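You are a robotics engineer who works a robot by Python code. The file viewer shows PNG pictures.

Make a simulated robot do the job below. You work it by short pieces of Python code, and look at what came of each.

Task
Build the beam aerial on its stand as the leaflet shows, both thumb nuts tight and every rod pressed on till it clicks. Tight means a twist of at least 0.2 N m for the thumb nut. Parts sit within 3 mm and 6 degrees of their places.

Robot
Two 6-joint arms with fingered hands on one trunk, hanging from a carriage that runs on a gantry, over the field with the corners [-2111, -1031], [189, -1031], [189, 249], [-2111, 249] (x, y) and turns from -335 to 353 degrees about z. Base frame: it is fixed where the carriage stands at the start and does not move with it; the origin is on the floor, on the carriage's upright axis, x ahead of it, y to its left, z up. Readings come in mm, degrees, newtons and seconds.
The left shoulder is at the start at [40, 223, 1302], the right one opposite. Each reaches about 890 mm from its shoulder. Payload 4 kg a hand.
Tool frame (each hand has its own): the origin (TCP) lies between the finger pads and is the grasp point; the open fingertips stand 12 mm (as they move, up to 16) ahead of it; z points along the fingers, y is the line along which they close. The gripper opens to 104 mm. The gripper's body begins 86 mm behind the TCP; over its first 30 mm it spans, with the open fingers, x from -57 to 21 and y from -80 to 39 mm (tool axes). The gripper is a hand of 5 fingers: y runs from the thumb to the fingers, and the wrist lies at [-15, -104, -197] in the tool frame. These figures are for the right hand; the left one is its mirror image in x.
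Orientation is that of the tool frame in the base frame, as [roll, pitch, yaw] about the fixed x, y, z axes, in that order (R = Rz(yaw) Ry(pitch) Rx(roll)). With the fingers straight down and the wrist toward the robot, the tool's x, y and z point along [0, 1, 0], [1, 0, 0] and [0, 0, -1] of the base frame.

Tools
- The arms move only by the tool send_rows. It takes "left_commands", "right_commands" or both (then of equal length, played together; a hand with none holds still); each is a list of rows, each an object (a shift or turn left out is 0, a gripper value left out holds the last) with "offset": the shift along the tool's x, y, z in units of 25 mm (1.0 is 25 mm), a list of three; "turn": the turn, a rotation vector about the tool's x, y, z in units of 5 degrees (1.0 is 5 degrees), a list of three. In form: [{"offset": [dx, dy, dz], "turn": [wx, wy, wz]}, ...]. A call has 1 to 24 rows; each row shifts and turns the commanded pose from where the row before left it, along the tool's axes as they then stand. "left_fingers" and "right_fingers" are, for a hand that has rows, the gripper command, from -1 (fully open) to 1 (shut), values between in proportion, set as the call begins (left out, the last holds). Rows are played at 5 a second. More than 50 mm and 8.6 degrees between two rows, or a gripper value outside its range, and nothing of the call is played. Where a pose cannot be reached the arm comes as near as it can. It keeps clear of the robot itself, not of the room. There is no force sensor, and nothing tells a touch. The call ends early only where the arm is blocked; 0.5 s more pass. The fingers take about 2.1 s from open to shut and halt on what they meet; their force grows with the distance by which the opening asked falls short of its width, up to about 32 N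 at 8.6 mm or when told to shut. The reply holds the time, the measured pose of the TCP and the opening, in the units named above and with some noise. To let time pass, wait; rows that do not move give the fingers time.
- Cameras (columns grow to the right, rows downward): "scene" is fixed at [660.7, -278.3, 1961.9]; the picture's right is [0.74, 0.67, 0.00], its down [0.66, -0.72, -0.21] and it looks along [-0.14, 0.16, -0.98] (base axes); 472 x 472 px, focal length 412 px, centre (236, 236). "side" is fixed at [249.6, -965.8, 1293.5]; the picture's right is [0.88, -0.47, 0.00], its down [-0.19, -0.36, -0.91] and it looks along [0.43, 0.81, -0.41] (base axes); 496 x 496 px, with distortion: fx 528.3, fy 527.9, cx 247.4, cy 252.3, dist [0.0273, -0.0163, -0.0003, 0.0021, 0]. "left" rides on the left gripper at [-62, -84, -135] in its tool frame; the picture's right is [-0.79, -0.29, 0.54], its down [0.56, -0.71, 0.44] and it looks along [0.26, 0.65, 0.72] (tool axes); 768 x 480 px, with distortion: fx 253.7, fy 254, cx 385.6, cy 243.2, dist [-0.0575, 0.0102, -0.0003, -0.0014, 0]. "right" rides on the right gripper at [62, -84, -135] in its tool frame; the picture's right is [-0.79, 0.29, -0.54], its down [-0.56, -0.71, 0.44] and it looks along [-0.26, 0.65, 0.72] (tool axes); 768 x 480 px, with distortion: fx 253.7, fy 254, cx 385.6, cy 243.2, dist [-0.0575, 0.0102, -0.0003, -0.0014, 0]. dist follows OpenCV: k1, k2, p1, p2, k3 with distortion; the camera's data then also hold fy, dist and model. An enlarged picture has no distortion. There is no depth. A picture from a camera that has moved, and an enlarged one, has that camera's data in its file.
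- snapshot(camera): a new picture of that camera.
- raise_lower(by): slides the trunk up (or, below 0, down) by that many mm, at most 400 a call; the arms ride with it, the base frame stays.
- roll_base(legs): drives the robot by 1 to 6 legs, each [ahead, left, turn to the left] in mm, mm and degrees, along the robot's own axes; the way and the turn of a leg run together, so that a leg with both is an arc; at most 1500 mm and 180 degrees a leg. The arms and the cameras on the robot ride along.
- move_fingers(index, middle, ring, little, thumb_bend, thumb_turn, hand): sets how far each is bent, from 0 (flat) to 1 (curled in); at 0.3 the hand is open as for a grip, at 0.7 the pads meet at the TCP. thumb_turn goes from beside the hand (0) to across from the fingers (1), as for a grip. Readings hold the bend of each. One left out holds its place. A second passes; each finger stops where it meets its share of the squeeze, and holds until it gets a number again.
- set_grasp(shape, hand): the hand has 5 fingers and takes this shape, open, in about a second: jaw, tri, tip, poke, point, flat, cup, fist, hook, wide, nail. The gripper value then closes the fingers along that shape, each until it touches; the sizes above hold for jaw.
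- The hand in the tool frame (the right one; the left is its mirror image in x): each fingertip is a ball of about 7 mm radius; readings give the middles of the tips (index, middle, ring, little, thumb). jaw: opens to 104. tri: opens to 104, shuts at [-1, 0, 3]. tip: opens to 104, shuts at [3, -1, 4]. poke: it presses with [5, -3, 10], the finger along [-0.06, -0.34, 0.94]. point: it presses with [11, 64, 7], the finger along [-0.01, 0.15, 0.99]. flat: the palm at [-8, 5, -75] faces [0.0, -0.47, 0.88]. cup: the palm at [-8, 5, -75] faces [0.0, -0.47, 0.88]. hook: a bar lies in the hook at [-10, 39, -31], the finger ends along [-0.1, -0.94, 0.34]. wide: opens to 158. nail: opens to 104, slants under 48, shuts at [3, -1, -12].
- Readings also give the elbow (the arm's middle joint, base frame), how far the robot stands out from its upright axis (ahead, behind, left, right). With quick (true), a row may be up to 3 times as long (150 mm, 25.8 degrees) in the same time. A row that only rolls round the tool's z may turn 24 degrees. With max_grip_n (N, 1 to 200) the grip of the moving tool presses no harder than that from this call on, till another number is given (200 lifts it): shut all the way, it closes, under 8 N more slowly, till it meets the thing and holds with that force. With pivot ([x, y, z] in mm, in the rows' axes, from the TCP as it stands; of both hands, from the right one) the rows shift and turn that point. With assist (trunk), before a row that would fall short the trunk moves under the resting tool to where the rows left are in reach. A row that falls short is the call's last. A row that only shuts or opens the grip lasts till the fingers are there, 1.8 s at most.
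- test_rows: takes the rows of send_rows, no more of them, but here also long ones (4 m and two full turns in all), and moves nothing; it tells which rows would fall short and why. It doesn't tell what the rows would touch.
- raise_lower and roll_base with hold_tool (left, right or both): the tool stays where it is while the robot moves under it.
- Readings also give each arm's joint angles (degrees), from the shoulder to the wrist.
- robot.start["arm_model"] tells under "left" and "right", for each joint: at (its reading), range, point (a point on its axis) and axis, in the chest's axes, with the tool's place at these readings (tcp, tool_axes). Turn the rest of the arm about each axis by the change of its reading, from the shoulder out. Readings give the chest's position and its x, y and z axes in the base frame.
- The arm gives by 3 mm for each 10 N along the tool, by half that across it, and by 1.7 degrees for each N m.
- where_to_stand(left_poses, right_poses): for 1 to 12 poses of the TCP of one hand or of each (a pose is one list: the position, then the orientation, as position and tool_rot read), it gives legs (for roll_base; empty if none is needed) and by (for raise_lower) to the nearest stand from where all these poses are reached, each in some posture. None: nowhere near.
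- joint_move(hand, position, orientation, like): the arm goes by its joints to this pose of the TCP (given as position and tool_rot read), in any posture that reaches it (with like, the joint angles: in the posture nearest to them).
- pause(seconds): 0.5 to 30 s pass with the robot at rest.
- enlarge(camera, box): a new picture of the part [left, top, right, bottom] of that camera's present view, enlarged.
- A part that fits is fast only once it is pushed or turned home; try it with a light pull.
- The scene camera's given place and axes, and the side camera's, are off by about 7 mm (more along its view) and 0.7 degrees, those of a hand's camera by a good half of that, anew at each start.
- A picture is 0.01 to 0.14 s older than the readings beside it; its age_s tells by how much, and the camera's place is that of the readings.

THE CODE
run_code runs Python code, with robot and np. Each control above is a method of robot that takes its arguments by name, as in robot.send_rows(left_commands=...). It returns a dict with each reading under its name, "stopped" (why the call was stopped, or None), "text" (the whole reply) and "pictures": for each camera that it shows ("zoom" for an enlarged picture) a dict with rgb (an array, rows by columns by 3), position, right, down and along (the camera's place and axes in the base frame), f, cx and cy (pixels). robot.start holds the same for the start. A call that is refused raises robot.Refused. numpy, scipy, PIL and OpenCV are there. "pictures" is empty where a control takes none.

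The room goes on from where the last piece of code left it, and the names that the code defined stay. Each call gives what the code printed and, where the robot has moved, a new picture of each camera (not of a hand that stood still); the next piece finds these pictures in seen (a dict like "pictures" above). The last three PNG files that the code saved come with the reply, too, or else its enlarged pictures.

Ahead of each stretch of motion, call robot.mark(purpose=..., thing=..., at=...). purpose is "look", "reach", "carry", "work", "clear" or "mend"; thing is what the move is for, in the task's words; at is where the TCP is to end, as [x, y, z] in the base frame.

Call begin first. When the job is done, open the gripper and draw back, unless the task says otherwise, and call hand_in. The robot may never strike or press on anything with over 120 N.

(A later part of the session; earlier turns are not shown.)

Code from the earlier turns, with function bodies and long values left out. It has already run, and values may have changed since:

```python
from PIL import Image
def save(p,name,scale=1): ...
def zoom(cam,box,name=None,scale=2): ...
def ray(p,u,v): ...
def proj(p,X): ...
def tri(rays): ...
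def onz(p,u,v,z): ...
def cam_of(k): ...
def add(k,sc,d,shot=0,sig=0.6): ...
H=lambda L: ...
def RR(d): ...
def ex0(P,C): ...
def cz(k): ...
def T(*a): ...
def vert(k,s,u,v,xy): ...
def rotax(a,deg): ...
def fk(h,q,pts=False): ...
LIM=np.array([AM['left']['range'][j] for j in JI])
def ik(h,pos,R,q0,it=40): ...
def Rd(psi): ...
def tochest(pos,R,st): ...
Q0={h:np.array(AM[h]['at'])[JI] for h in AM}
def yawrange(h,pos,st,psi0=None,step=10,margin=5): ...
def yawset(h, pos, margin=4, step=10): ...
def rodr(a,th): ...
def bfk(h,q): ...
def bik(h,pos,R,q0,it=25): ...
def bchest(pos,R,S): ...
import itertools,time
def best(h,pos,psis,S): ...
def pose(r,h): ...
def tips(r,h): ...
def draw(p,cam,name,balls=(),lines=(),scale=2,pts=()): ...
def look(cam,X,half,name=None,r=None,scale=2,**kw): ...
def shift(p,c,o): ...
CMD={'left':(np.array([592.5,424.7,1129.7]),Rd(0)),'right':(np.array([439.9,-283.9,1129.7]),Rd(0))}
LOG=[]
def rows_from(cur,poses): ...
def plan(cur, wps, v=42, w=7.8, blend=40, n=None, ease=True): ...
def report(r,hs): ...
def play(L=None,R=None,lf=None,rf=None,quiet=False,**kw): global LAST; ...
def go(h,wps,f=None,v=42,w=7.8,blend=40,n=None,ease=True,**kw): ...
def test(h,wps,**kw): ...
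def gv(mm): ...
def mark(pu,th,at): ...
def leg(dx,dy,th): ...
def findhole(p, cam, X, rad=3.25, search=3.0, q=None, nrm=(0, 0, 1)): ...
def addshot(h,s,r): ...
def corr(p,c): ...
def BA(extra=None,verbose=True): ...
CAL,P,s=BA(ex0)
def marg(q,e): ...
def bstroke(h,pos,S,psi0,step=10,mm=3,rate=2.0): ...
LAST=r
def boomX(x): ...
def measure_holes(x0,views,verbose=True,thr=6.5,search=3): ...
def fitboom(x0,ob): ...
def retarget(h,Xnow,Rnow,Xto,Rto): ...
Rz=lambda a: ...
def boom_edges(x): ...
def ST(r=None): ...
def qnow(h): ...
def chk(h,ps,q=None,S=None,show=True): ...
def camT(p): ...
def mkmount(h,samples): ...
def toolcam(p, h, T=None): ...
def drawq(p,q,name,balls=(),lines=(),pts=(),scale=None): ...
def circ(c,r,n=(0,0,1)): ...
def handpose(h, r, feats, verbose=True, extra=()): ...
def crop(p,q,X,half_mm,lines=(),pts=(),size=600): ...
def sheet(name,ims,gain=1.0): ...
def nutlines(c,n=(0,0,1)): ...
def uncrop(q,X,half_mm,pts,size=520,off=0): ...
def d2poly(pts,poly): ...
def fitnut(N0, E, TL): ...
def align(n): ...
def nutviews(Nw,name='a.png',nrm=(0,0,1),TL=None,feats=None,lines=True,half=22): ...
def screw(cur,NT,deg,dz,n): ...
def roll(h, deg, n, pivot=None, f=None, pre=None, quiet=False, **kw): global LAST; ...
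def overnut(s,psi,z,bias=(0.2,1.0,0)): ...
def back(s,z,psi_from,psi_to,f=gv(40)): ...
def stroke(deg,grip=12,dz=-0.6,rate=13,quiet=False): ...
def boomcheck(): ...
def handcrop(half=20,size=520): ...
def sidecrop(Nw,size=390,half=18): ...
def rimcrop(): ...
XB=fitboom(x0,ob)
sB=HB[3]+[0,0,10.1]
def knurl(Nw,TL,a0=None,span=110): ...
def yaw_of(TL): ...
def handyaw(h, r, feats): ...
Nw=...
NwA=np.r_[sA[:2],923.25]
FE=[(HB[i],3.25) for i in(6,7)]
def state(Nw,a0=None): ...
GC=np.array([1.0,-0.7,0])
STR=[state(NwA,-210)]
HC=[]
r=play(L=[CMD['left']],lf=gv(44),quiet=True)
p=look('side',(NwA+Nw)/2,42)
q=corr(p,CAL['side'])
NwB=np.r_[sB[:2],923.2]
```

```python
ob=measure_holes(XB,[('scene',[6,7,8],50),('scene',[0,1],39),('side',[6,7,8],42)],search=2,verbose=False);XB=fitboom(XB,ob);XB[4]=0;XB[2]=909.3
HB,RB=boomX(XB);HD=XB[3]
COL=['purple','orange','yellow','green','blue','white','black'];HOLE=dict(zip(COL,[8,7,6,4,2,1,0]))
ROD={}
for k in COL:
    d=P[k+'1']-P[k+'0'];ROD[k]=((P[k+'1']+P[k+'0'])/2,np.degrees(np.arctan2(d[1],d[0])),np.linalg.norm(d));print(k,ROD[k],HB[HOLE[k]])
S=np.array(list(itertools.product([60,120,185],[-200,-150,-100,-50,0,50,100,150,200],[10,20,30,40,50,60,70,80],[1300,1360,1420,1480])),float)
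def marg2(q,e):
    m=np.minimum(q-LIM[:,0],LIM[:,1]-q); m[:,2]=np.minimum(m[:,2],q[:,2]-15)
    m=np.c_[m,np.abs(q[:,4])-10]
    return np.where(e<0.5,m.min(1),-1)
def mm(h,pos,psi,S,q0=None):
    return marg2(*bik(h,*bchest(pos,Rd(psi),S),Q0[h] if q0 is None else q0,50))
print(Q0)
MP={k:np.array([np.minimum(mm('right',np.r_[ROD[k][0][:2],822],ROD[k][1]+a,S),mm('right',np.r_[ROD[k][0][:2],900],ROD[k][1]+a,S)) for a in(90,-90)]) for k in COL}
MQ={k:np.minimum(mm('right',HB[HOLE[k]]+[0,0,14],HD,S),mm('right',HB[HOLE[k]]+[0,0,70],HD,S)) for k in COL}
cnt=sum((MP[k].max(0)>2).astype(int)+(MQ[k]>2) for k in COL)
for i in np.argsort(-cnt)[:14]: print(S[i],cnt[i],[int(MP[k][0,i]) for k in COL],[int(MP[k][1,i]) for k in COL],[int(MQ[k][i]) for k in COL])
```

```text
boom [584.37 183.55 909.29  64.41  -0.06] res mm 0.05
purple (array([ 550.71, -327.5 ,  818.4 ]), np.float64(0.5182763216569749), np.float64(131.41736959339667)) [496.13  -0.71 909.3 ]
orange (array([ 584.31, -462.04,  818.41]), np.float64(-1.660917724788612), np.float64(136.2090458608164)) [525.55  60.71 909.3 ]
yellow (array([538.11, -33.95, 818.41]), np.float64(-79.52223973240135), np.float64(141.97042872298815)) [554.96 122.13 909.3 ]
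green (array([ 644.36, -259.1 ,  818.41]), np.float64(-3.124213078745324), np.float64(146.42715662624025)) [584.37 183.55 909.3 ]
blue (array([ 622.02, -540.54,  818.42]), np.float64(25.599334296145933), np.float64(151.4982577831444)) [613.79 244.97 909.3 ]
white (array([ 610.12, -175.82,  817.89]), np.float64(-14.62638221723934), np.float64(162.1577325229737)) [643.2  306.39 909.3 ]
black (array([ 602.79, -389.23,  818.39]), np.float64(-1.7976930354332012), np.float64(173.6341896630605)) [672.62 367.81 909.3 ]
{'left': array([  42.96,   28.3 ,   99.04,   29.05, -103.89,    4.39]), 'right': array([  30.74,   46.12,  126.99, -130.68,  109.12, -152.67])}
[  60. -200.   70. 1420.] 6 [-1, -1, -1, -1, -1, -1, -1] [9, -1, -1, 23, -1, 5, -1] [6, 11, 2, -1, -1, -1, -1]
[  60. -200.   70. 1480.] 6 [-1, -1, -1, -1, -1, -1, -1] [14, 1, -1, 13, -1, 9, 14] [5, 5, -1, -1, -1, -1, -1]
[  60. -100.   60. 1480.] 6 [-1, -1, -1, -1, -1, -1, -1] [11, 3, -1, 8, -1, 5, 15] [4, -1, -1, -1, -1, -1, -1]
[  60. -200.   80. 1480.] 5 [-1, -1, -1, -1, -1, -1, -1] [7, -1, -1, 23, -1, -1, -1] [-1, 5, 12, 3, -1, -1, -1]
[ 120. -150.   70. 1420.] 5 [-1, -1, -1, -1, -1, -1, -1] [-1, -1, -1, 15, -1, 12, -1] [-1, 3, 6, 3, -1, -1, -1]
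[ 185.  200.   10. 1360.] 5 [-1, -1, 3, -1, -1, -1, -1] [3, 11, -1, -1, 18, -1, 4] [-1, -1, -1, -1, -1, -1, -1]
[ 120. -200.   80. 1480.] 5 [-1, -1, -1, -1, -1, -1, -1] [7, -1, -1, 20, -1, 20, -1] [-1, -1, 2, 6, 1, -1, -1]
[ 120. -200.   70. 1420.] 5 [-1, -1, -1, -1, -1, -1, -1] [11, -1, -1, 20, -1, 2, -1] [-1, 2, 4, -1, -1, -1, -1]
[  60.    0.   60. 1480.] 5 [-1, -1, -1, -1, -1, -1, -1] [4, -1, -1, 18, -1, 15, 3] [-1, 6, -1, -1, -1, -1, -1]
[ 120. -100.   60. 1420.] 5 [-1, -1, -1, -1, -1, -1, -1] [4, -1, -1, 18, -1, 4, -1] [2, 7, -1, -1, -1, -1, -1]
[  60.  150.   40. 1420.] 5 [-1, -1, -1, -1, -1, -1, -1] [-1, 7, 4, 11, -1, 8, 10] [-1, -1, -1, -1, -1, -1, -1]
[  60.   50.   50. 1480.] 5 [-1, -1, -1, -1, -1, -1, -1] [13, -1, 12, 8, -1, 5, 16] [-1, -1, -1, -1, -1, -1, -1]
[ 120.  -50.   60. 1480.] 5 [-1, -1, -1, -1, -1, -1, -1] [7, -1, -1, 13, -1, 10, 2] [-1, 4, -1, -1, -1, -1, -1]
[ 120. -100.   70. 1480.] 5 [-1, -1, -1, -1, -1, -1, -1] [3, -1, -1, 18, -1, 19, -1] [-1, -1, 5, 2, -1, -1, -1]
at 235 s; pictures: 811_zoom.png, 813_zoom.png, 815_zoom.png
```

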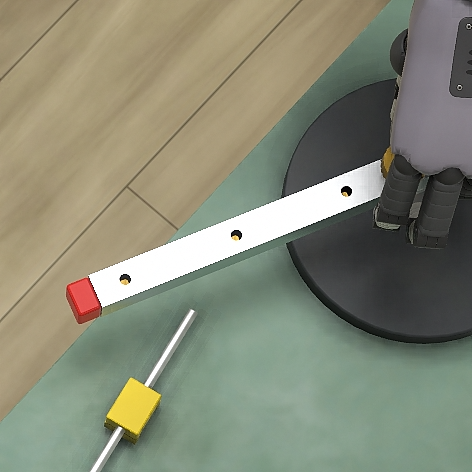

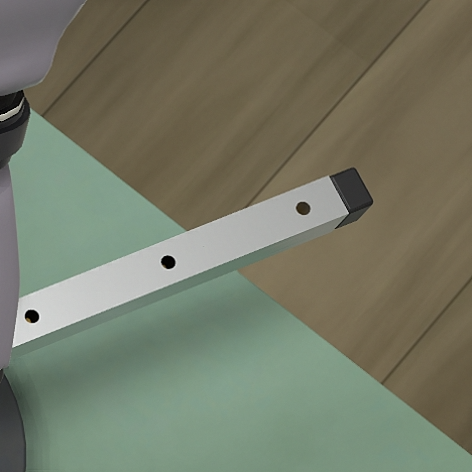

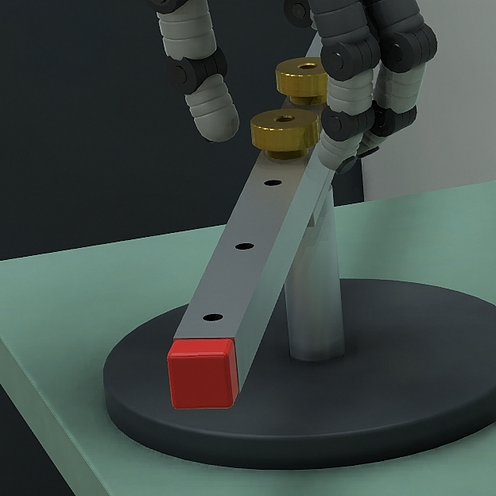

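```python
S0=np.array([[0,0,0,1302.]])
for q0 in([30,20,110,20,-100,0],[30,20,110,-20,-100,0]):
    q,e=bik('right',*bchest([440,-284,1130],Rd(0),S0),q0,60);print(q,e)
QR1=q[0]
def survey(h,S,q0):
    MP={k:np.array([np.minimum(mm(h,np.r_[ROD[k][0][:2],822],ROD[k][1]+a,S,q0),mm(h,np.r_[ROD[k][0][:2],900],ROD[k][1]+a,S,q0)) for a in(90,-90)]) for k in COL}
    MQ={k:np.array([np.minimum(mm(h,HB[HOLE[k]]+[0,0,14],HD+a,S,q0),mm(h,HB[HOLE[k]]+[0,0,60],HD+a,S,q0)) for a in(0,-180)]) for k in COL}
    cnt=sum((MP[k].max(0)>2).astype(int)+(MQ[k].max(0)>2) for k in COL)
    for i in np.argsort(-cnt)[:8]: print(h,S[i],cnt[i],'pick',[[int(MP[k][j,i]) for k in COL] for j in(0,1)],'place',[[int(MQ[k][j,i]) for k in COL] for j in(0,1)])
    return MP,MQ
SR=np.array(list(itertools.product([120,185],[-250,-200,-150,-100,-50,0,50,100,150,200],[20,30,40,50,60,70,80,90],[1300,1360,1420,1480])),float)
MPr,MQr=survey('right',SR,QR1)
SL=np.array(list(itertools.product([120,185],[-500,-450,-400,-350,-300,-250,-200,-150,-100,-50,0,50],[-90,-80,-70,-60,-50,-40,-30,-20],[1300,1360,1420,1480])),float)
MPl,MQl=survey('left',SL,np.array([10,30,100,10,-70,0]))
```

```text
[[  32.95    6.34  140.02    9.06 -115.      6.95]] [107.56]
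[[  32.95    6.34  140.02    9.06 -115.      6.95]] [107.56]
right [ 120.    0.   40. 1480.] 14 pick [[-1, -1, 17, -1, -1, 18, 20], [21, 16, -1, 13, 10, 3, 27]] place [[14, 19, 13, 10, 8, 7, 7], [-1, -1, -1, -1, -1, -1, -1]]
right [ 120.  -50.   40. 1480.] 13 pick [[-1, 13, 10, -1, -1, 27, 20], [15, 22, -1, 10, 11, 2, 22]] place [[16, 10, 7, 5, 4, 5, -1], [-1, -1, -1, -1, -1, -1, -1]]
right [ 120.  150.   40. 1480.] 13 pick [[-1, -1, 13, -1, -1, 14, -1], [8, 12, -1, 31, -1, 14, 15]] place [[3, 16, 19, 25, 26, 21, 17], [-1, -1, -1, -1, -1, -1, -1]]
right [ 120.  100.   30. 1480.] 13 pick [[26, -1, 20, -1, -1, 31, -1], [29, 31, -1, 21, -1, 9, 36]] place [[14, 19, 20, 12, 8, 5, 4], [-1, -1, -1, -1, -1, -1, -1]]
right [ 120.  -50.   50. 1480.] 13 pick [[-1, -1, 18, 15, -1, 5, -1], [17, 4, -1, 11, -1, 0, 12]] place [[14, 21, 17, 15, 14, 14, 13], [-1, -1, -1, -1, -1, -1, -1]]
right [ 120.  150.   30. 1480.] 13 pick [[-1, -1, 17, -1, -1, -1, -1], [27, 21, -1, 26, -1, 12, 36]] place [[15, 18, 23, 21, 14, 10, 7], [-1, -1, -1, -1, -1, -1, -1]]
right [ 120.  100.   30. 1420.] 13 pick [[0, -1, 22, 38, -1, 16, -1], [22, 5, -1, 11, -1, -1, 25]] place [[4, 9, 17, 10, 5, 3, 2], [-1, -1, -1, -1, -1, -1, -1]]
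right [ 120.  100.   40. 1480.] 13 pick [[11, -1, 18, 12, -1, 13, -1], [14, 10, -1, 24, -1, 9, 17]] place [[14, 16, 21, 24, 19, 15, 13], [-1, -1, -1, -1, -1, -1, -1]]
left [ 120. -400.  -20. 1480.] 13 pick [[2, -1, 15, 15, -1, 22, 1], [29, 13, 0, 33, 3, 28, 23]] place [[26, 22, 19, 23, 35, 13, -1], [31, 29, 10, -1, -1, -1, -1]]
left [ 120. -300.  -20. 1480.] 13 pick [[-1, -1, 23, -12, -1, 11, -1], [15, 3, -1, 28, -1, 26, 11]] place [[26, 27, 33, 34, 36, 41, 19], [35, 34, 27, 17, -1, -1, -1]]
left [ 120. -300.  -30. 1480.] 13 pick [[1, -1, 21, 14, -1, 19, -1], [25, 11, 6, 37, 3, 37, 21]] place [[22, 19, 8, -1, -1, 6, 25], [-1, 5, 19, 26, -1, -1, -1]]
left [ 120. -200.  -30. 1480.] 13 pick [[-1, -1, 26, -1, -1, 9, -1], [11, 3, -1, 27, -1, 32, 10]] place [[18, 20, 23, 24, 16, 13, 21], [24, 22, 23, 31, 26, -1, -1]]
left [ 120. -350.  -20. 1420.] 12 pick [[-1, -1, 26, 9, -1, 15, -1], [22, 5, -1, 25, -1, 23, 16]] place [[15, 18, -1, -1, -1, 23, 22], [-1, -1, 27, 11, -1, -1, -1]]
left [ 120. -350.  -20. 1480.] 12 pick [[-1, -1, 19, 10, -1, 16, -1], [22, 7, -1, 32, -1, 27, 17]] place [[26, 30, 27, 27, 34, 33, -1], [34, 33, 22, -1, -1, -1, -1]]
left [ 185. -300.  -20. 1480.] 12 pick [[-1, -1, 19, 2, -1, 6, -1], [9, -1, -1, 26, -1, 27, 6]] place [[22, 23, 21, 16, 12, 19, 32], [20, 20, 28, 28, -1, -1, -1]]
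left [ 120. -450.  -20. 1480.] 12 pick [[7, -1, 9, 20, -1, 28, 5], [35, 19, -1, 34, 8, 29, 29]] place [[17, 11, 10, 22, 28, -1, -1], [31, 23, -1, -1, -1, -1, -1]]
at 235 s; pictures: none, as the robot has not moved
```

```python
def clipR(ang): return Rz(ang)   # x along the rod, y along the boom, z up; origin on the rod's axis
def box(x0,x1,y0,y1,z0,z1):
    c=lambda z:[[x0,y0,z],[x1,y0,z],[x1,y1,z],[x0,y1,z],[x0,y0,z]]
    return [c(z0),c(z1)]+[[[x,y,z0],[x,y,z1]] for x in(x0,x1) for y in(y0,y1)]
DIM=dict(hx=14.3,hy=11.0,top=6.5,bot=-7.0,foot=-19.1,leg=10.5)
def cliplines(k,c,R,rod=True):
    D=DIM;top=D['top']+(8.5 if k=='white' else 0);dz=0.5 if k=='white' else 0
    L=box(-D['hx'],D['hx'],-D['hy'],D['hy'],D['bot']+dz,top+dz)
    for s in(-1,1): L+=box(s*D['leg'],s*D['hx'],-D['hy'],D['hy'],D['foot']+dz,D['bot']+dz)
    if rod: L+=[[[-ROD[k][2]/2,0,0],[ROD[k][2]/2,0,0]]]
    return [np.array(c)+np.array(l)@R.T for l in L]
ims=[];im2=[]
for k in['white','green','orange']:
    c,a,L=ROD[k]
    p=look('side',c,42);q=corr(p,CAL['side']);ims.append(crop(p,q,c-[0,0,3],26,cliplines(k,c,Rz(a)),[],520));im2.append(crop(p,q,c-[0,0,8],20,[],[],520))
sheet('a.png',ims,1.4);sheet('b.png',im2,2.2)
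ims=[]
for k in['white','green','yellow']:
    c,a,L=ROD[k]
    p=look('scene',c,39);q=corr(p,CAL['scene']);ims.append(crop(p,q,c-[0,0,3],26,cliplines(k,c,Rz(a)),[],520))
sheet('c.png',ims,1.0)
```

```text
at 235 s; pictures: a.png, b.png, c.png
```

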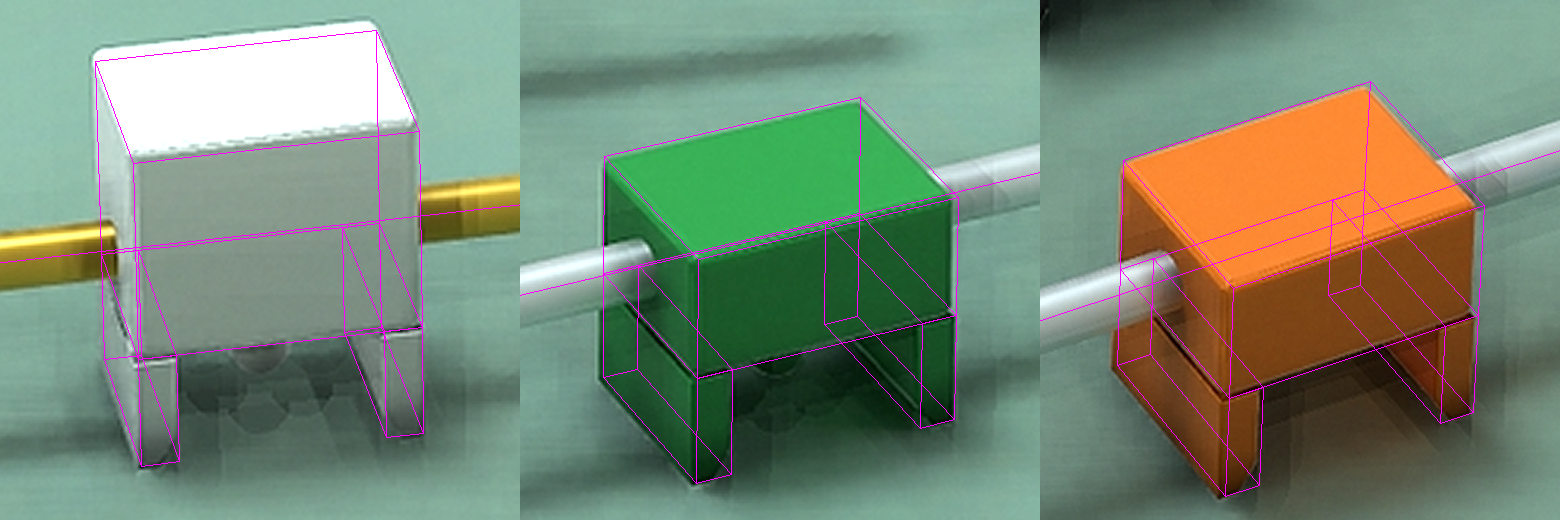

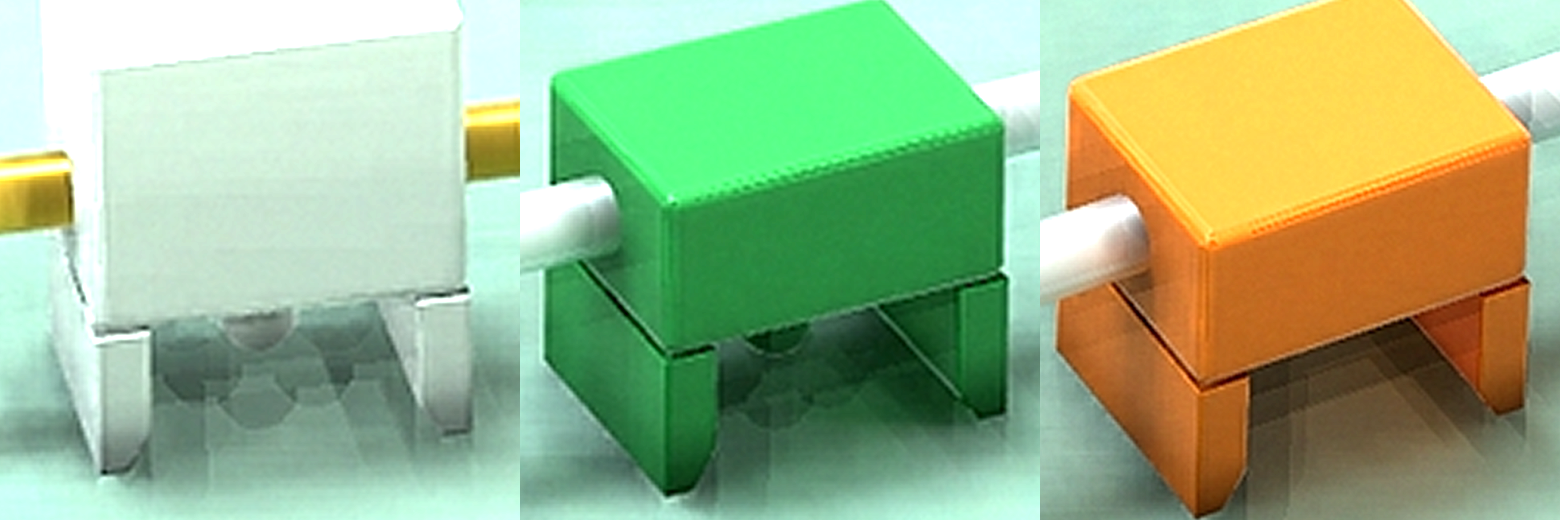

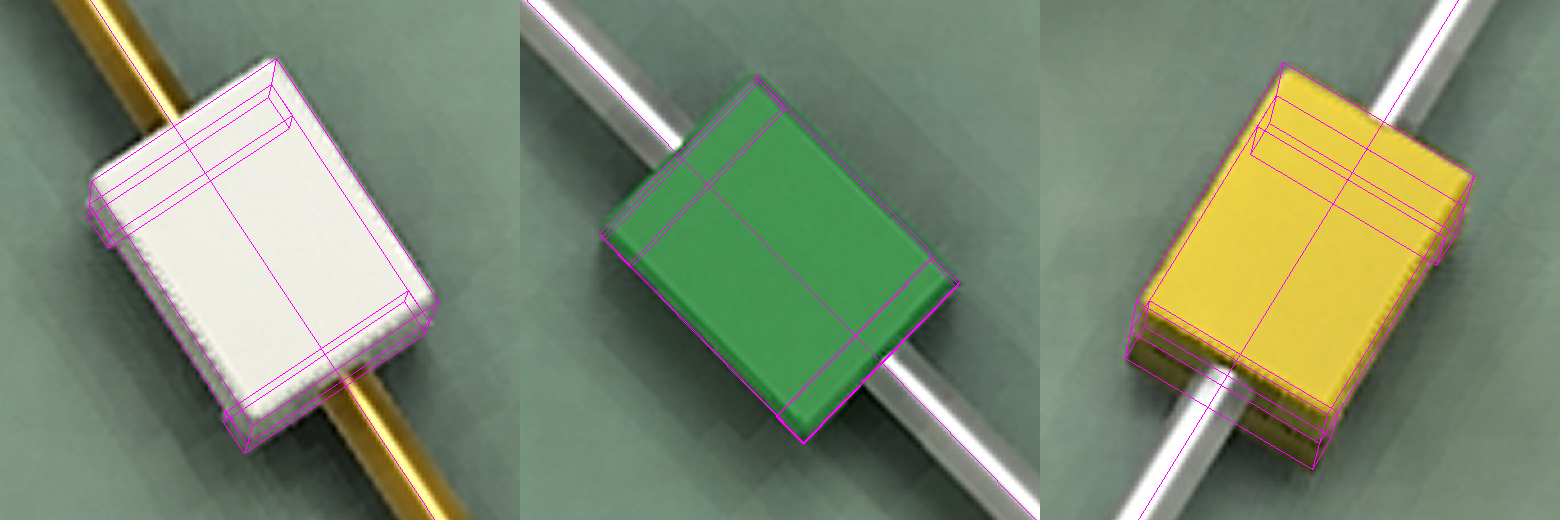

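```python
DIM.update(hy=10.9,top=6.3)
def cliplines(k,c,R,rod=True):
    D=DIM;top=D['top']+(9.6 if k=='white' else 0);dz=0.5 if k=='white' else 0
    L=box(-D['hx'],D['hx'],-D['hy'],D['hy'],D['bot']+dz,top+dz)
    for s in(-1,1): L+=box(s*D['leg'],s*D['hx'],-D['hy'],D['hy'],D['foot']+dz,D['bot']+dz)
    if rod: L+=[[[-ROD[k][2]/2,0,0],[ROD[k][2]/2,0,0]]]
    return [np.array(c)+np.array(l)@R.T for l in L]
CC=np.array([1.2,0,0])
c,a,L=ROD['white'];Rp=Rd(a-90);G=np.r_[c[:2],829.5]-Rp@CC+[1.5,1.8,0.8]
p,R=CMD['left']
ps=plan(CMD['left'],[(p+[0,0,50],R),(G+[-10,60,140],Rd(a-80)),(G+[0,0,45],Rp),(G,Rp)],v=[25,42,35,16],blend=45)
Q,_=chk('left',ps)
for psi in(HD-180,HD):
    Rq=Rd(psi);T1=HB[1]+[0,0,40]
    mid=Rd((a-90+psi)/2)
    ps2=plan((G,Rp),[(G+[0,0,70],Rp),(G*0.5+T1*0.5+[30,0,95],mid),(T1+[0,0,25],Rq),(T1,Rq),(T1-[0,0,25],Rq)],blend=45);chk('left',ps2,q=Q[-1])
```

```text
left 16 rows; max err 0.0 min margin [ 31.   9.  21. 105.  11.  79.] min|J6| 40.0 max step 15.0 end [ 13. -12.  71.  25. -84. -93.]
left 16 rows; max err 0.0 min margin [75.  9. 46. 83.  7. 46.] min|J6| 88.0 max step 9.0 end [  19.   42.   54.   69. -104. -126.]
left 26 rows; max err 0.0 min margin [ 49.   9.  25. 136.  20.  81.] min|J6| 68.0 max step 9.0 end [-12.  30.  95.  -8. -77.  86.]
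at 235 s; pictures: none, as the robot has not moved
```

```python
mark('reach','white rod',G)
r=play(L=ps,lf=gv(40));print(r['left_fingertips'])
def clipviews(k,c,R,name='a.png',T=None,half=30,cams=('left','scene','side'),extra=()):
    T=T or pose(LAST,'left');V=[]
    for cam in cams:
        p=look(cam,c,{'left':90,'scene':39,'side':42}[cam]);V.append((p,toolcam(p,'left',T) if cam=='left' else corr(p,CAL[cam])))
    sheet(name,[crop(p,q,np.array(c)-[0,0,3],half,cliplines(k,c,R)+list(extra),[],520) for p,q in V],1.3)
    return V
V=clipviews('white',c,Rz(a),half=36)
```

```text
left pos [ 598.9 -132.2  943.5] err [-11.56  41.52 113.2 ] rerr [-0.31 -0.04  6.53] gap 39.3 q [   5.  -11.  102.   27. -102.  -78.]
stopped None t 237.8 chest [179.5, -150.1, 1449.2]
[[-8.1, 27.0, 4.1], [9.9, 26.8, 4.7], [26.5, -6.8, -55.2], [41.3, -9.6, -61.7], [0.5, -27.5, 2.6]]
at 238 s; pictures: scene, left, side, a.png
```

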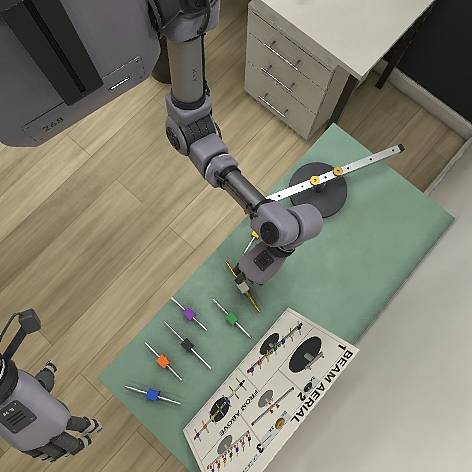

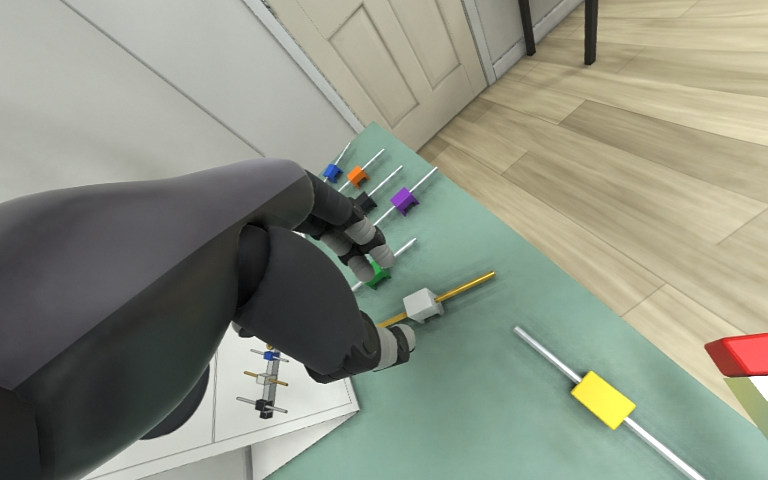

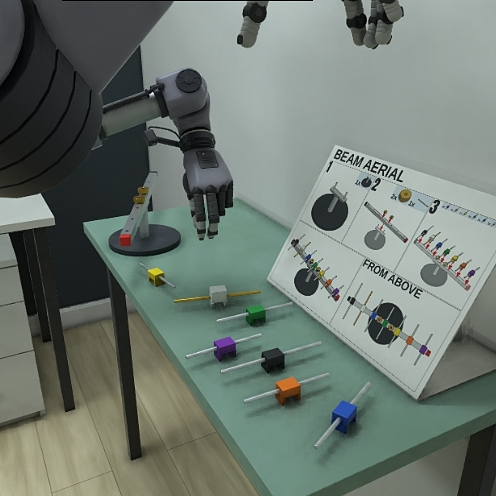

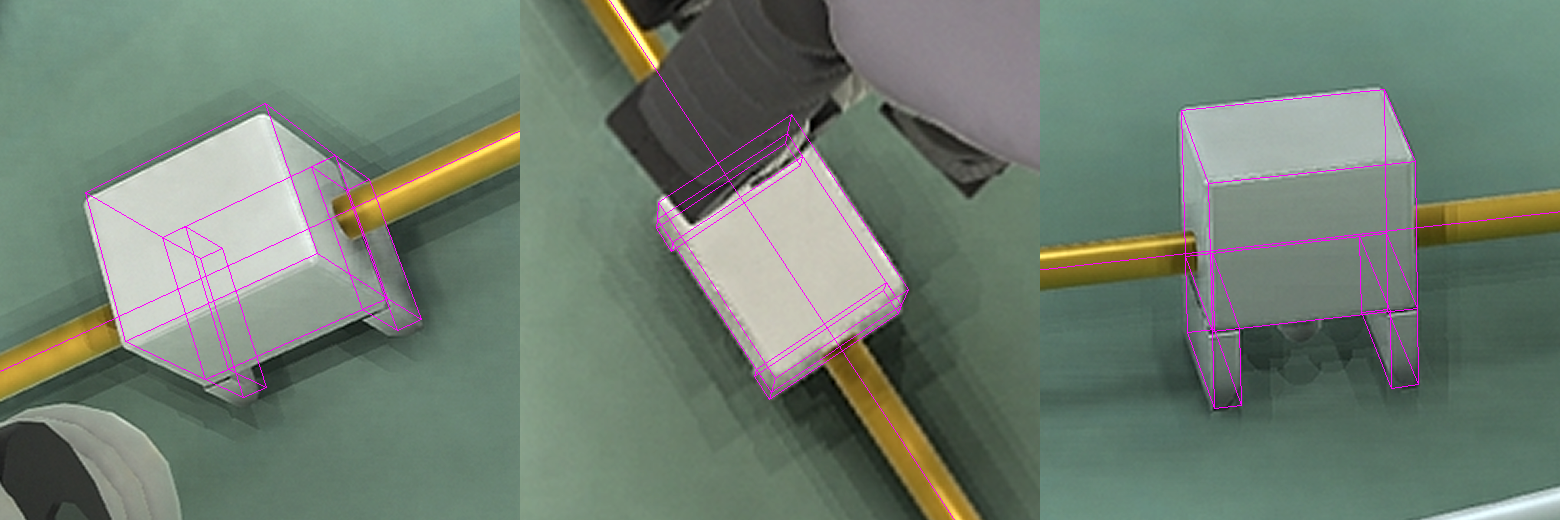

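```python
print(r['text'][:1500])
CMD['left']=pose(r,'left')
test('left',[(G+[0,0,45],Rp),(G,Rp)],v=[35,16],blend=30)
```

```text
clock: 237.8
left_position: [598.9, -132.2, 943.5]
left_tool_rot: [179.7, -0.1, -8.1]
left_finger_gap: 39.3
left_shape: tri
left_bend: [0.54, 0.54, 0.95, 0.96, 0.54, 1.0]
left_fingertips: [[-8.1, 27.0, 4.1], [9.9, 26.8, 4.7], [26.5, -6.8, -55.2], [41.3, -9.6, -61.7], [0.5, -27.5, 2.6]]
left_joint angles: [5.0, -11.3, 0.0, 102.3, 26.6, -102.5, -78.4]
left_elbow: [311.8, -20.1, 1113.2]
left hand out of reach, approached as far as the arm can: row 10 (row 10: the arm would meet the robot's body; short by 4.0 mm and 0.0 degrees)
right_position: [551.4, -521.4, 1278.3]
right_tool_rot: [179.9, 0.0, 77.9]
right_finger_gap: 103.5
right_shape: jaw
right_bend: [0.3, 0.3, 0.3, 0.3, 0.3, 0.98]
right_fingertips: [[10.9, 57.7, 3.4], [-9.9, 58.4, 4.3], [-31.5, 59.0, 0.1], [-54.4, 54.0, -18.5], [-0.4, -59.0, 1.5]]
right_joint angles: [30.9, 46.0, 0.0, 127.0, -130.7, 109.3, -152.7]
right_elbow: [265.3, -651.4, 1260.4]
left joints allow a turn about the tool's z of: [10.0, 0.0]
trunk travel left (down, up): [-622.0, 178.0]
robot x, y, heading: [179.2, -152.6, -11.9]
stands out: [516.0, 94.0, 288.0, 551.0]
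chest position: [179.5, -150.1, 1449.2]
chest axes: [[0.9779, -0.2093, 0.0], [0.2093, 0.9779, 0.0], [0.0, 0.0, 1.0]]
7 left hand would fall short: row 1, 2, 3, 4 (row 1: the arm would meet the robot's body; short by 14.0 mm and 1.0 degrees; another posture of the arm reaches the last pose; with assist the robot looks for a place from which the rows are in reach)
left fingertips at the last pose, as now bent (base frame): [[595.0, -196.0, 826.0], [613.0, -200.0, 826.0], [637.0, -172.0, 886.0], [653.0, -173.0, 892.0], [617.0, -146.0, 828.0]]
at 238 s; pictures: scene, side
```

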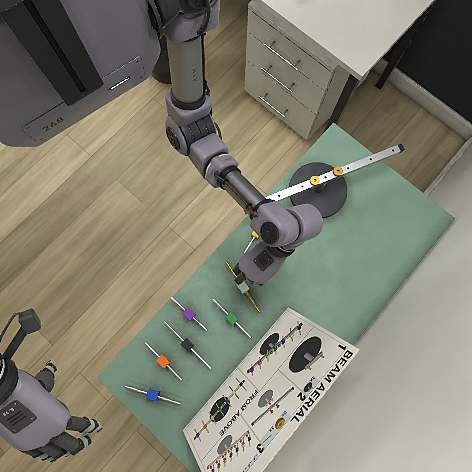

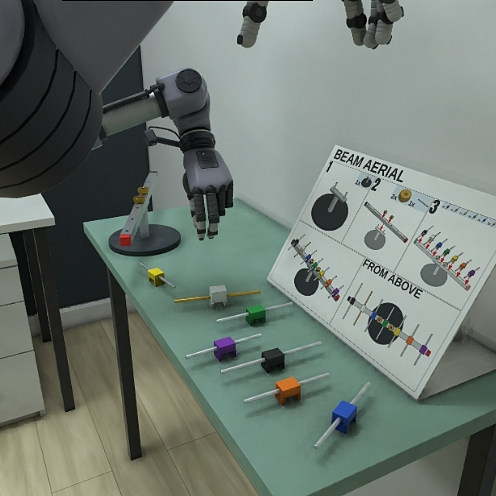

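```python
def marg2(q,e):
    m=np.minimum(q-LIM[:,0],LIM[:,1]-q); m[:,2]=np.minimum(m[:,2],q[:,2]-15)
    m=np.c_[m,np.abs(q[:,4])-8,q[:,1]-np.interp(q[:,0],[10,46],[-10,-14])]
    return np.where(e<0.5,m.min(1),-1)
def mm(h,pos,psi,S,q0=None):
    # follow the yaw round from straight ahead so that the posture stays the same
    q=np.array(q0,float);rel=(psi-S[:,2]+180)%360-180
    for f in (0.0,0.35,0.7):
        Rr=np.array([Rd(a) for a in rel*f]);pc,_=bchest(pos,np.eye(3),S)
        q,e=bik(h,pc,Rr,q,8)
    return marg2(*bik(h,*bchest(pos,Rd(psi),S),q,25))
SL=np.array(list(itertools.product([60,100,140,180],[-480,-440,-400,-360,-320,-280,-240],[-45,-40,-35,-30,-25,-20,-15,-10],[1410,1450,1490,1530])),float)
qs=np.array([10,30,100,10,-70,0])
def survey(h,S,q0):
    MP={k:np.array([np.minimum(mm(h,np.r_[ROD[k][0][:2],822],ROD[k][1]+a,S,q0),mm(h,np.r_[ROD[k][0][:2],880],ROD[k][1]+a,S,q0)) for a in(90,-90)]) for k in COL}
    MQ={k:np.array([np.minimum(mm(h,HB[HOLE[k]]+[0,0,14],HD+a,S,q0),mm(h,HB[HOLE[k]]+[0,0,55],HD+a,S,q0)) for a in(0,-180)]) for k in COL}
    cnt=sum((MP[k].max(0)>2).astype(int)+(MQ[k].max(0)>2) for k in COL)+0.01*np.min([np.minimum(MP[k].max(0),MQ[k].max(0)) for k in COL],0)
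    for i in np.argsort(-cnt)[:12]: print(h,S[i],round(cnt[i],2),'pick',[[int(MP[k][j,i]) for k in COL] for j in(0,1)],'place',[[int(MQ[k][j,i]) for k in COL] for j in(0,1)])
    return MP,MQ
MPl,MQl=survey('left',SL,qs)
```

```text
left [ 100. -320.  -30. 1530.] 11.99 pick [[-4, -1, 13, -1, -1, 10, -1], [15, 4, 4, 20, -1, 27, 12]] place [[27, 26, 23, 23, 28, 24, -1], [31, 38, 16, -1, -1, -1, -1]]
left [ 180. -320.  -25. 1530.] 11.99 pick [[-10, -1, 11, -2, -1, 1, -1], [6, -5, 10, 19, -12, 27, 2]] place [[19, 22, 19, 17, 19, 27, 12], [24, 27, 24, 8, -1, -1, -1]]
left [  60. -360.  -20. 1450.] 10.99 pick [[-8, -1, 28, -1, -1, 8, -6], [13, 1, -1, 24, -5, 25, 9]] place [[22, 29, -1, 41, 47, 17, -1], [-1, 21, 5, -1, -1, -1, -1]]
left [  60. -360.  -30. 1490.] 10.99 pick [[0, -1, 17, 0, -1, 15, -1], [22, 10, -1, 23, 2, 26, 18]] place [[26, 20, -1, 18, 29, -1, -1], [31, 19, -1, -1, -1, -1, -1]]
left [ 100. -400.  -30. 1530.] 10.99 pick [[0, -3, 2, 5, -1, 17, -1], [24, 11, -1, 16, 2, -1, 19]] place [[19, 16, 15, 20, -1, -1, -1], [29, 0, -1, -1, -1, -1, -1]]
left [ 140. -320.  -20. 1490.] 10.99 pick [[-11, -1, 21, -3, -1, 0, -1], [4, -7, 0, 17, -8, 24, 0]] place [[19, 30, 30, 29, 32, 39, 13], [33, 36, 27, -1, -1, -1, -1]]
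left [ 180. -360.  -20. 1530.] 10.99 pick [[-10, -1, 8, -2, -1, 3, -1], [7, -5, 6, 19, -8, 27, 3]] place [[23, 24, 23, 24, 30, 26, -8], [32, 38, 25, -1, -1, -1, -1]]
left [ 100. -240.  -40. 1530.] 10.99 pick [[-2, -1, 21, -1, -1, 10, -1], [14, 6, 17, 27, -1, 33, 13]] place [[21, 22, 16, 11, 9, -1, -1], [17, 17, 24, -1, -1, -1, -1]]
left [ 140. -360.  -20. 1490.] 10.99 pick [[-10, -1, 18, -1, -1, 4, -1], [10, -4, 2, 21, -11, 29, 4]] place [[27, 27, 24, 24, 31, 33, -1], [-1, 34, 23, -1, -1, -1, -1]]
left [ 140. -360.  -20. 1530.] 10.99 pick [[-11, -1, 10, -1, -1, 5, -9], [10, -2, 0, 21, -9, 27, 5]] place [[25, 31, 31, 34, 36, 17, -1], [38, 32, 22, -1, -1, -1, -1]]
left [  60. -320.  -30. 1490.] 10.99 pick [[-2, -1, 21, -1, -1, 12, -1], [17, 7, 7, 23, -1, 30, 15]] place [[25, 28, 23, 21, -1, 27, -1], [-1, 29, -12, -1, -1, -1, -1]]
left [  60. -320.  -35. 1490.] 10.99 pick [[0, -1, 20, 3, -1, 15, -1], [22, 11, 11, 33, 3, 37, 19]] place [[24, 16, 6, 1, 11, -1, -1], [17, 26, -7, -1, -1, -1, -1]]
at 238 s; pictures: none, as the robot has not moved
```

```python
SL=np.array(list(itertools.product([20,60,100,140,180],[-480,-440,-400,-360,-320,-280,-240,-200],[-50,-45,-40,-35,-30,-25,-20,-15],[1449,1490])),float)
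def survey2(h,S,q0):
    MP={k:np.array([np.minimum(mm(h,np.r_[ROD[k][0][:2],822],ROD[k][1]+a,S,q0),mm(h,np.r_[ROD[k][0][:2],880],ROD[k][1]+a,S,q0)) for a in(90,-90)]) for k in COL}
    MQ={k:np.array([np.minimum(mm(h,HB[HOLE[k]]+[0,0,14],HD+a,S,q0),mm(h,HB[HOLE[k]]+[0,0,55],HD+a,S,q0)) for a in(0,-180)]) for k in COL}
    return MP,MQ
MPl,MQl=survey2('left',SL,qs)
def show(picks,places,n=5,zs=(1449,1490)):
    sc=np.min([MPl[k].max(0) for k in picks]+[MQl[k].max(0) for k in places],0)
    print(picks,places)
    for z in zs:
        for i in [i for i in np.argsort(-sc) if SL[i,3]==z][:n]: print('  ',SL[i],int(sc[i]),'pick',[[int(MPl[k][j,i]) for k in COL] for j in(0,1)],'place',[[int(MQl[k][j,i]) for k in COL] for j in(0,1)])
A=['white','yellow','green','purple']
show(A,A,3);show(A+['orange'],A+['orange'],3);show(A+['black'],A+['black'],2);show(['orange','blue','black'],['orange','blue'],3);show(['orange','blue','black','purple','green','yellow'],['orange','blue','purple','green','yellow'],2)
print(COL)
```

```text
['white', 'yellow', 'green', 'purple'] ['white', 'yellow', 'green', 'purple']
   [  60. -280.  -20. 1449.] 3 pick [[-1, -1, 21, -1, -1, 0, -1], [3, -4, -1, 17, -1, 24, 2]] place [[17, 21, 26, 34, 43, 44, -1], [27, -1, -1, -1, -1, -1, -1]]
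   [ 140. -320.  -20. 1449.] 3 pick [[-1, -1, 25, -5, -1, -1, -1], [3, -10, -1, 17, -1, 25, 0]] place [[20, 22, 22, 11, 9, 29, -1], [-1, -1, -1, -1, -1, -1, -1]]
   [ 100. -320.  -15. 1449.] 1 pick [[-1, -1, 22, -5, -1, -2, -1], [1, -9, -1, 15, -1, 21, -1]] place [[17, 24, 30, 38, 46, 43, -1], [25, -1, 15, -1, -1, -1, -1]]
   [  60. -320.  -30. 1490.] 17 pick [[-2, -1, 21, -1, -1, 12, -1], [17, 7, 7, 23, -1, 30, 15]] place [[25, 28, 23, 21, -1, 27, -1], [-1, 29, -12, -1, -1, -1, -1]]
   [  60. -280.  -30. 1490.] 13 pick [[-4, -1, 25, -1, -1, 8, -1], [13, -1, 5, 20, -1, 31, 11]] place [[23, 27, 30, 27, 29, 38, -1], [37, 39, 26, -1, -1, -1, -1]]
   [ 100. -360.  -20. 1490.] 11 pick [[-10, -1, 20, -5, -1, 6, -8], [11, 0, 2, 23, -7, 29, 7]] place [[29, 35, 34, 36, -1, 20, -1], [35, 27, 10, -1, -1, -1, -1]]
['white', 'yellow', 'green', 'purple', 'orange'] ['white', 'yellow', 'green', 'purple', 'orange']
   [ 140. -400.  -50. 1449.] -1 pick [[2, 1, -1, 6, -1, 18, 2], [17, 28, 4, 13, 15, -1, 33]] place [[-1, -1, -1, -1, -1, -1, -1], [-1, -1, -1, -1, -1, -1, -1]]
   [ 140. -280.  -30. 1449.] -1 pick [[-11, -1, 22, -1, -1, 2, -8], [7, -5, 5, 22, -12, 33, 3]] place [[16, 17, -1, -1, -1, -1, -1], [-1, -1, -1, 15, -1, -1, -1]]
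   [ 140. -280.  -25. 1449.] -1 pick [[-1, -1, 21, -5, -1, -1, -1], [2, -9, -1, 17, -1, 27, 0]] place [[16, 20, -1, -1, -1, -1, -1], [-1, -1, 24, 24, -5, -1, -1]]
   [  60. -320.  -30. 1490.] 7 pick [[-2, -1, 21, -1, -1, 12, -1], [17, 7, 7, 23, -1, 30, 15]] place [[25, 28, 23, 21, -1, 27, -1], [-1, 29, -12, -1, -1, -1, -1]]
   [ 100. -240.  -35. 1490.] 1 pick [[-7, -1, 22, -1, -1, 6, -1], [10, 1, 9, 23, -3, 31, 8]] place [[19, 24, 18, 8, 0, 6, -1], [-1, -1, 22, 11, -1, -1, -1]]
   [ 100. -320.  -25. 1490.] 0 pick [[-9, -1, 21, -3, -1, 6, -7], [11, 0, 4, 23, -6, 30, 7]] place [[26, 30, 27, 25, 30, 35, -1], [35, 37, 26, -1, -1, -1, -1]]
['white', 'yellow', 'green', 'purple', 'black'] ['white', 'yellow', 'green', 'purple', 'black']
   [ 180. -200.  -30. 1449.] -1 pick [[-1, -1, 7, -10, -1, -9, -1], [-8, -11, -1, 10, -1, 20, -8]] place [[-4, 15, -1, -1, -1, -1, -1], [-1, -1, -1, -1, -1, -4, -1]]
   [ 180. -200.  -25. 1449.] -1 pick [[-1, -1, 4, -9, -1, -12, -1], [-12, -1, -1, 5, -1, 15, -12]] place [[-8, 11, 19, 21, -1, -1, -1], [13, -1, -1, -1, -1, -8, -1]]
   [ 140. -280.  -25. 1490.] 0 pick [[-11, -1, 20, -3, -1, 0, -1], [3, -7, 2, 17, -1, 25, 0]] place [[15, 28, 25, 21, -1, 25, 32], [25, -1, 34, 9, -1, -1, -1]]
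   [ 140. -320.  -20. 1490.] 0 pick [[-11, -1, 21, -3, -1, 0, -1], [4, -7, 0, 17, -8, 24, 0]] place [[19, 30, 30, 29, 32, 39, 13], [33, 36, 27, -1, -1, -1, -1]]
['orange', 'blue', 'black'] ['orange', 'blue']
   [  20. -360.  -30. 1449.] 5 pick [[2, -1, 24, 3, -1, 18, -1], [25, 13, -1, 22, 5, 25, 21]] place [[-1, 14, -1, -1, 31, -1, -1], [-1, -1, -1, -1, -1, -1, -1]]
   [ 100. -200.  -45. 1449.] 0 pick [[-4, -1, 21, 8, -1, 10, -1], [15, 5, 20, 31, 0, 40, 13]] place [[11, 12, -1, -1, -1, -1, -1], [-1, -1, -1, -1, 4, -1, -1]]
   [ 140. -280.  -25. 1449.] -1 pick [[-1, -1, 21, -5, -1, -1, -1], [2, -9, -1, 17, -1, 27, 0]] place [[16, 20, -1, -1, -1, -1, -1], [-1, -1, 24, 24, -5, -1, -1]]
   [  60. -360.  -35. 1490.] 6 pick [[2, -1, 15, 15, -1, 19, -1], [27, 14, 4, 32, 6, 33, 22]] place [[16, 5, -1, -1, 13, -1, -1], [15, 20, -1, -1, -1, -1, -1]]
   [  20. -400.  -35. 1490.] 3 pick [[9, -1, 9, -1, -1, 24, -1], [32, 21, -1, -1, 12, -1, 28]] place [[13, 3, 4, -1, 12, -1, -1], [23, -1, -1, -1, -1, -1, -1]]
   [  60. -320.  -35. 1490.] 3 pick [[0, -1, 20, 3, -1, 15, -1], [22, 11, 11, 33, 3, 37, 19]] place [[24, 16, 6, 1, 11, -1, -1], [17, 26, -7, -1, -1, -1, -1]]
['orange', 'blue', 'black', 'purple', 'green', 'yellow'] ['orange', 'blue', 'purple', 'green', 'yellow']
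   [ 140. -400.  -45. 1449.] -1 pick [[4, -2, -1, 7, 0, 17, 4], [25, 23, 13, 26, 11, 20, 34]] place [[-1, -1, -1, -1, -1, -1, -1], [-1, -1, -1, -1, -1, -1, -1]]
   [ 140. -400.  -40. 1449.] -1 pick [[2, -5, -1, 9, -1, 17, 1], [28, 18, 24, 39, 6, 27, 30]] place [[-1, -1, -1, -1, -1, -1, -1], [-1, -1, -1, -1, -1, -1, -1]]
   [  60. -320.  -35. 1490.] 1 pick [[0, -1, 20, 3, -1, 15, -1], [22, 11, 11, 33, 3, 37, 19]] place [[24, 16, 6, 1, 11, -1, -1], [17, 26, -7, -1, -1, -1, -1]]
   [ 140. -400.  -25. 1490.] -1 pick [[-7, -1, 11, 5, -1, 12, -7], [19, 4, 7, 30, -5, 37, 14]] place [[16, -1, -1, 1, -1, -1, -1], [17, 29, -1, -1, -1, -1, -1]]
['purple', 'orange', 'yellow', 'green', 'blue', 'white', 'black']
at 238 s; pictures: none, as the robot has not moved
```

```python
S1=np.array([[60,-320,-30,1490.]]);Sn=ST()
q=qnow('left')
for f in np.linspace(0,1,5):
    S=Sn*(1-f)+S1*f;S[0,3]=Sn[0,3];q,e=bik('left',*bchest(*CMD['left'],S),q,20);print(q,e)
q1,e=bik('left',*bchest(*CMD['left'],S1),q,20);print(q1,e)
def sim(S,q,cur,wps,**kw):
    ps=plan(cur,wps,**kw);Q,E=chk('left',ps,q=q,S=S);print('     J2 slack',(Q[:,1]-np.interp(Q[:,0],[10,46],[-10,-14])).min().round());return Q[-1],ps[-1]
def transfer(G,psi0,T1,psi1,zc=975):
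    wp=[(G+[0,0,60],Rd(psi0))];n=3
    for f in(0.25,0.5,0.75):
        X=G*(1-f)+T1*f;X[2]=zc;wp.append((X,Rd(psi0+(psi1-psi0)*f)))
    return wp+[(np.r_[T1[:2],zc-10],Rd(psi1)),(T1,Rd(psi1))]
for k,pa in[('white',-90),('yellow',90),('green',-90),('purple',-90),('orange',-90),('black',-90)]:
    c,a,L=ROD[k];Gk=np.r_[c[:2],825];print(k)
    qk,e=bik('left',*bchest(Gk,Rd(a+pa),S1),[20,0,70,40,-80,-60] if pa<0 else [10,20,80,0,-50,50],60);print(qk,e)
    for psi in(HD,HD-180): sim(S1,qk[0],(Gk,Rd(a+pa)),transfer(Gk,a+pa,HB[HOLE[k]]+[0,0,14],psi))
```

```text
[[   5.14  -11.36  102.     26.49 -102.38  -78.46]] [0.]
[[  4.46   3.77 103.61  41.15 -98.69 -71.72]] [0.]
[[  2.06  19.41 103.11  55.36 -91.2  -67.65]] [0.]
[[ -2.05  34.7  100.29  69.14 -81.33 -67.44]] [0.]
[[ -7.76  48.74  94.97  83.58 -71.05 -71.82]] [0.]
[[ -4.71  42.52  87.44  79.26 -72.54 -77.78]] [0.]
white
[[  17.15   24.56   47.1    64.1   -73.94 -105.51]] [0.]
left 26 rows; max err 0.0 min margin [14. 49. 40. 79. 37. 67.] min|J6| 7.0 max step 23.0 end [ -8.  50.  42.  21. -40.  83.]
     J2 slack 37.0
left 16 rows; max err 269.2 min margin [64. 49. 18. 70.  0. 23.] min|J6| 76.0 max step 20.0 end [   4.   54.   40.   94. -114. -138.]
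     J2 slack 37.0
yellow
[[-25.94  21.87  79.4  -19.65 -30.32  69.62]] [0.]
left 12 rows; max err 0.0 min margin [ 20.  47.  33. 147.  44.  49.] min|J6| 34.0 max step 11.0 end [-34.  45.  92.   4. -68. 115.]
     J2 slack 34.0
left 20 rows; max err 363.5 min margin [ 0. 30. 41.  0. 51.  0.] min|J6| 5.0 max step 75.0 end [ -66.  117.   56. -150.  -64.  172.]
     J2 slack 34.0
green
[[ 24.74  17.48  40.8   57.66 -64.73 -94.36]] [0.02]
left 24 rows; max err 0.0 min margin [ 19.  41.  39. 105.  43.  50.] min|J6| 34.0 max step 14.0 end [-33.  50.  82.  10. -59. 112.]
     J2 slack 30.0
left 15 rows; max err 83.2 min margin [59. 41.  2. 63. 13. 16.] min|J6| 68.0 max step 20.0 end [  16.   52.   24.   81. -102. -147.]
     J2 slack 30.0
purple
[[  5.67   7.78  71.84  44.34 -63.46 -74.54]] [0.01]
left 24 rows; max err 0.0 min margin [ 32.  31.  25. 121.  27.  64.] min|J6| 55.0 max step 10.0 end [-30.  23. 104. -16. -83. 108.]
     J2 slack 18.0
left 13 rows; max err 0.0 min margin [30. 31. 35. 53. 37. 65.] min|J6| 56.0 max step 11.0 end [ -28.   59.   88.  101.  -66. -107.]
     J2 slack 18.0
orange
[[ 27.11  -3.27  41.82  35.99 -54.89 -78.16]] [0.]
left 24 rows; max err 0.0 min margin [ 29.  19.  29. 131.  34.  57.] min|J6| 60.0 max step 14.0 end [-33.  35. 100.  -5. -77. 113.]
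     J2 slack 7.0
left 17 rows; max err 0.0 min margin [36. 19. 41. 50. 28. 54.] min|J6| 60.0 max step 14.0 end [ -20.   59.   71.  103.  -75. -118.]
     J2 slack 8.0
black
[[ 22.53   3.97  49.19  42.56 -60.32 -80.83]] [0.02]
left 24 rows; max err 68.3 min margin [ 24.  27.   5. 122.  44.  82.] min|J6| 27.0 max step 40.0 end [ 19.  48.   7.  26. -29.  53.]
     J2 slack 15.0
left 22 rows; max err 288.3 min margin [66. 27.  2. 71.  0.  0.] min|J6| 65.0 max step 24.0 end [  19.   52.   24.   64. -115. -163.]
     J2 slack 15.0
at 238 s; pictures: none, as the robot has not moved
```

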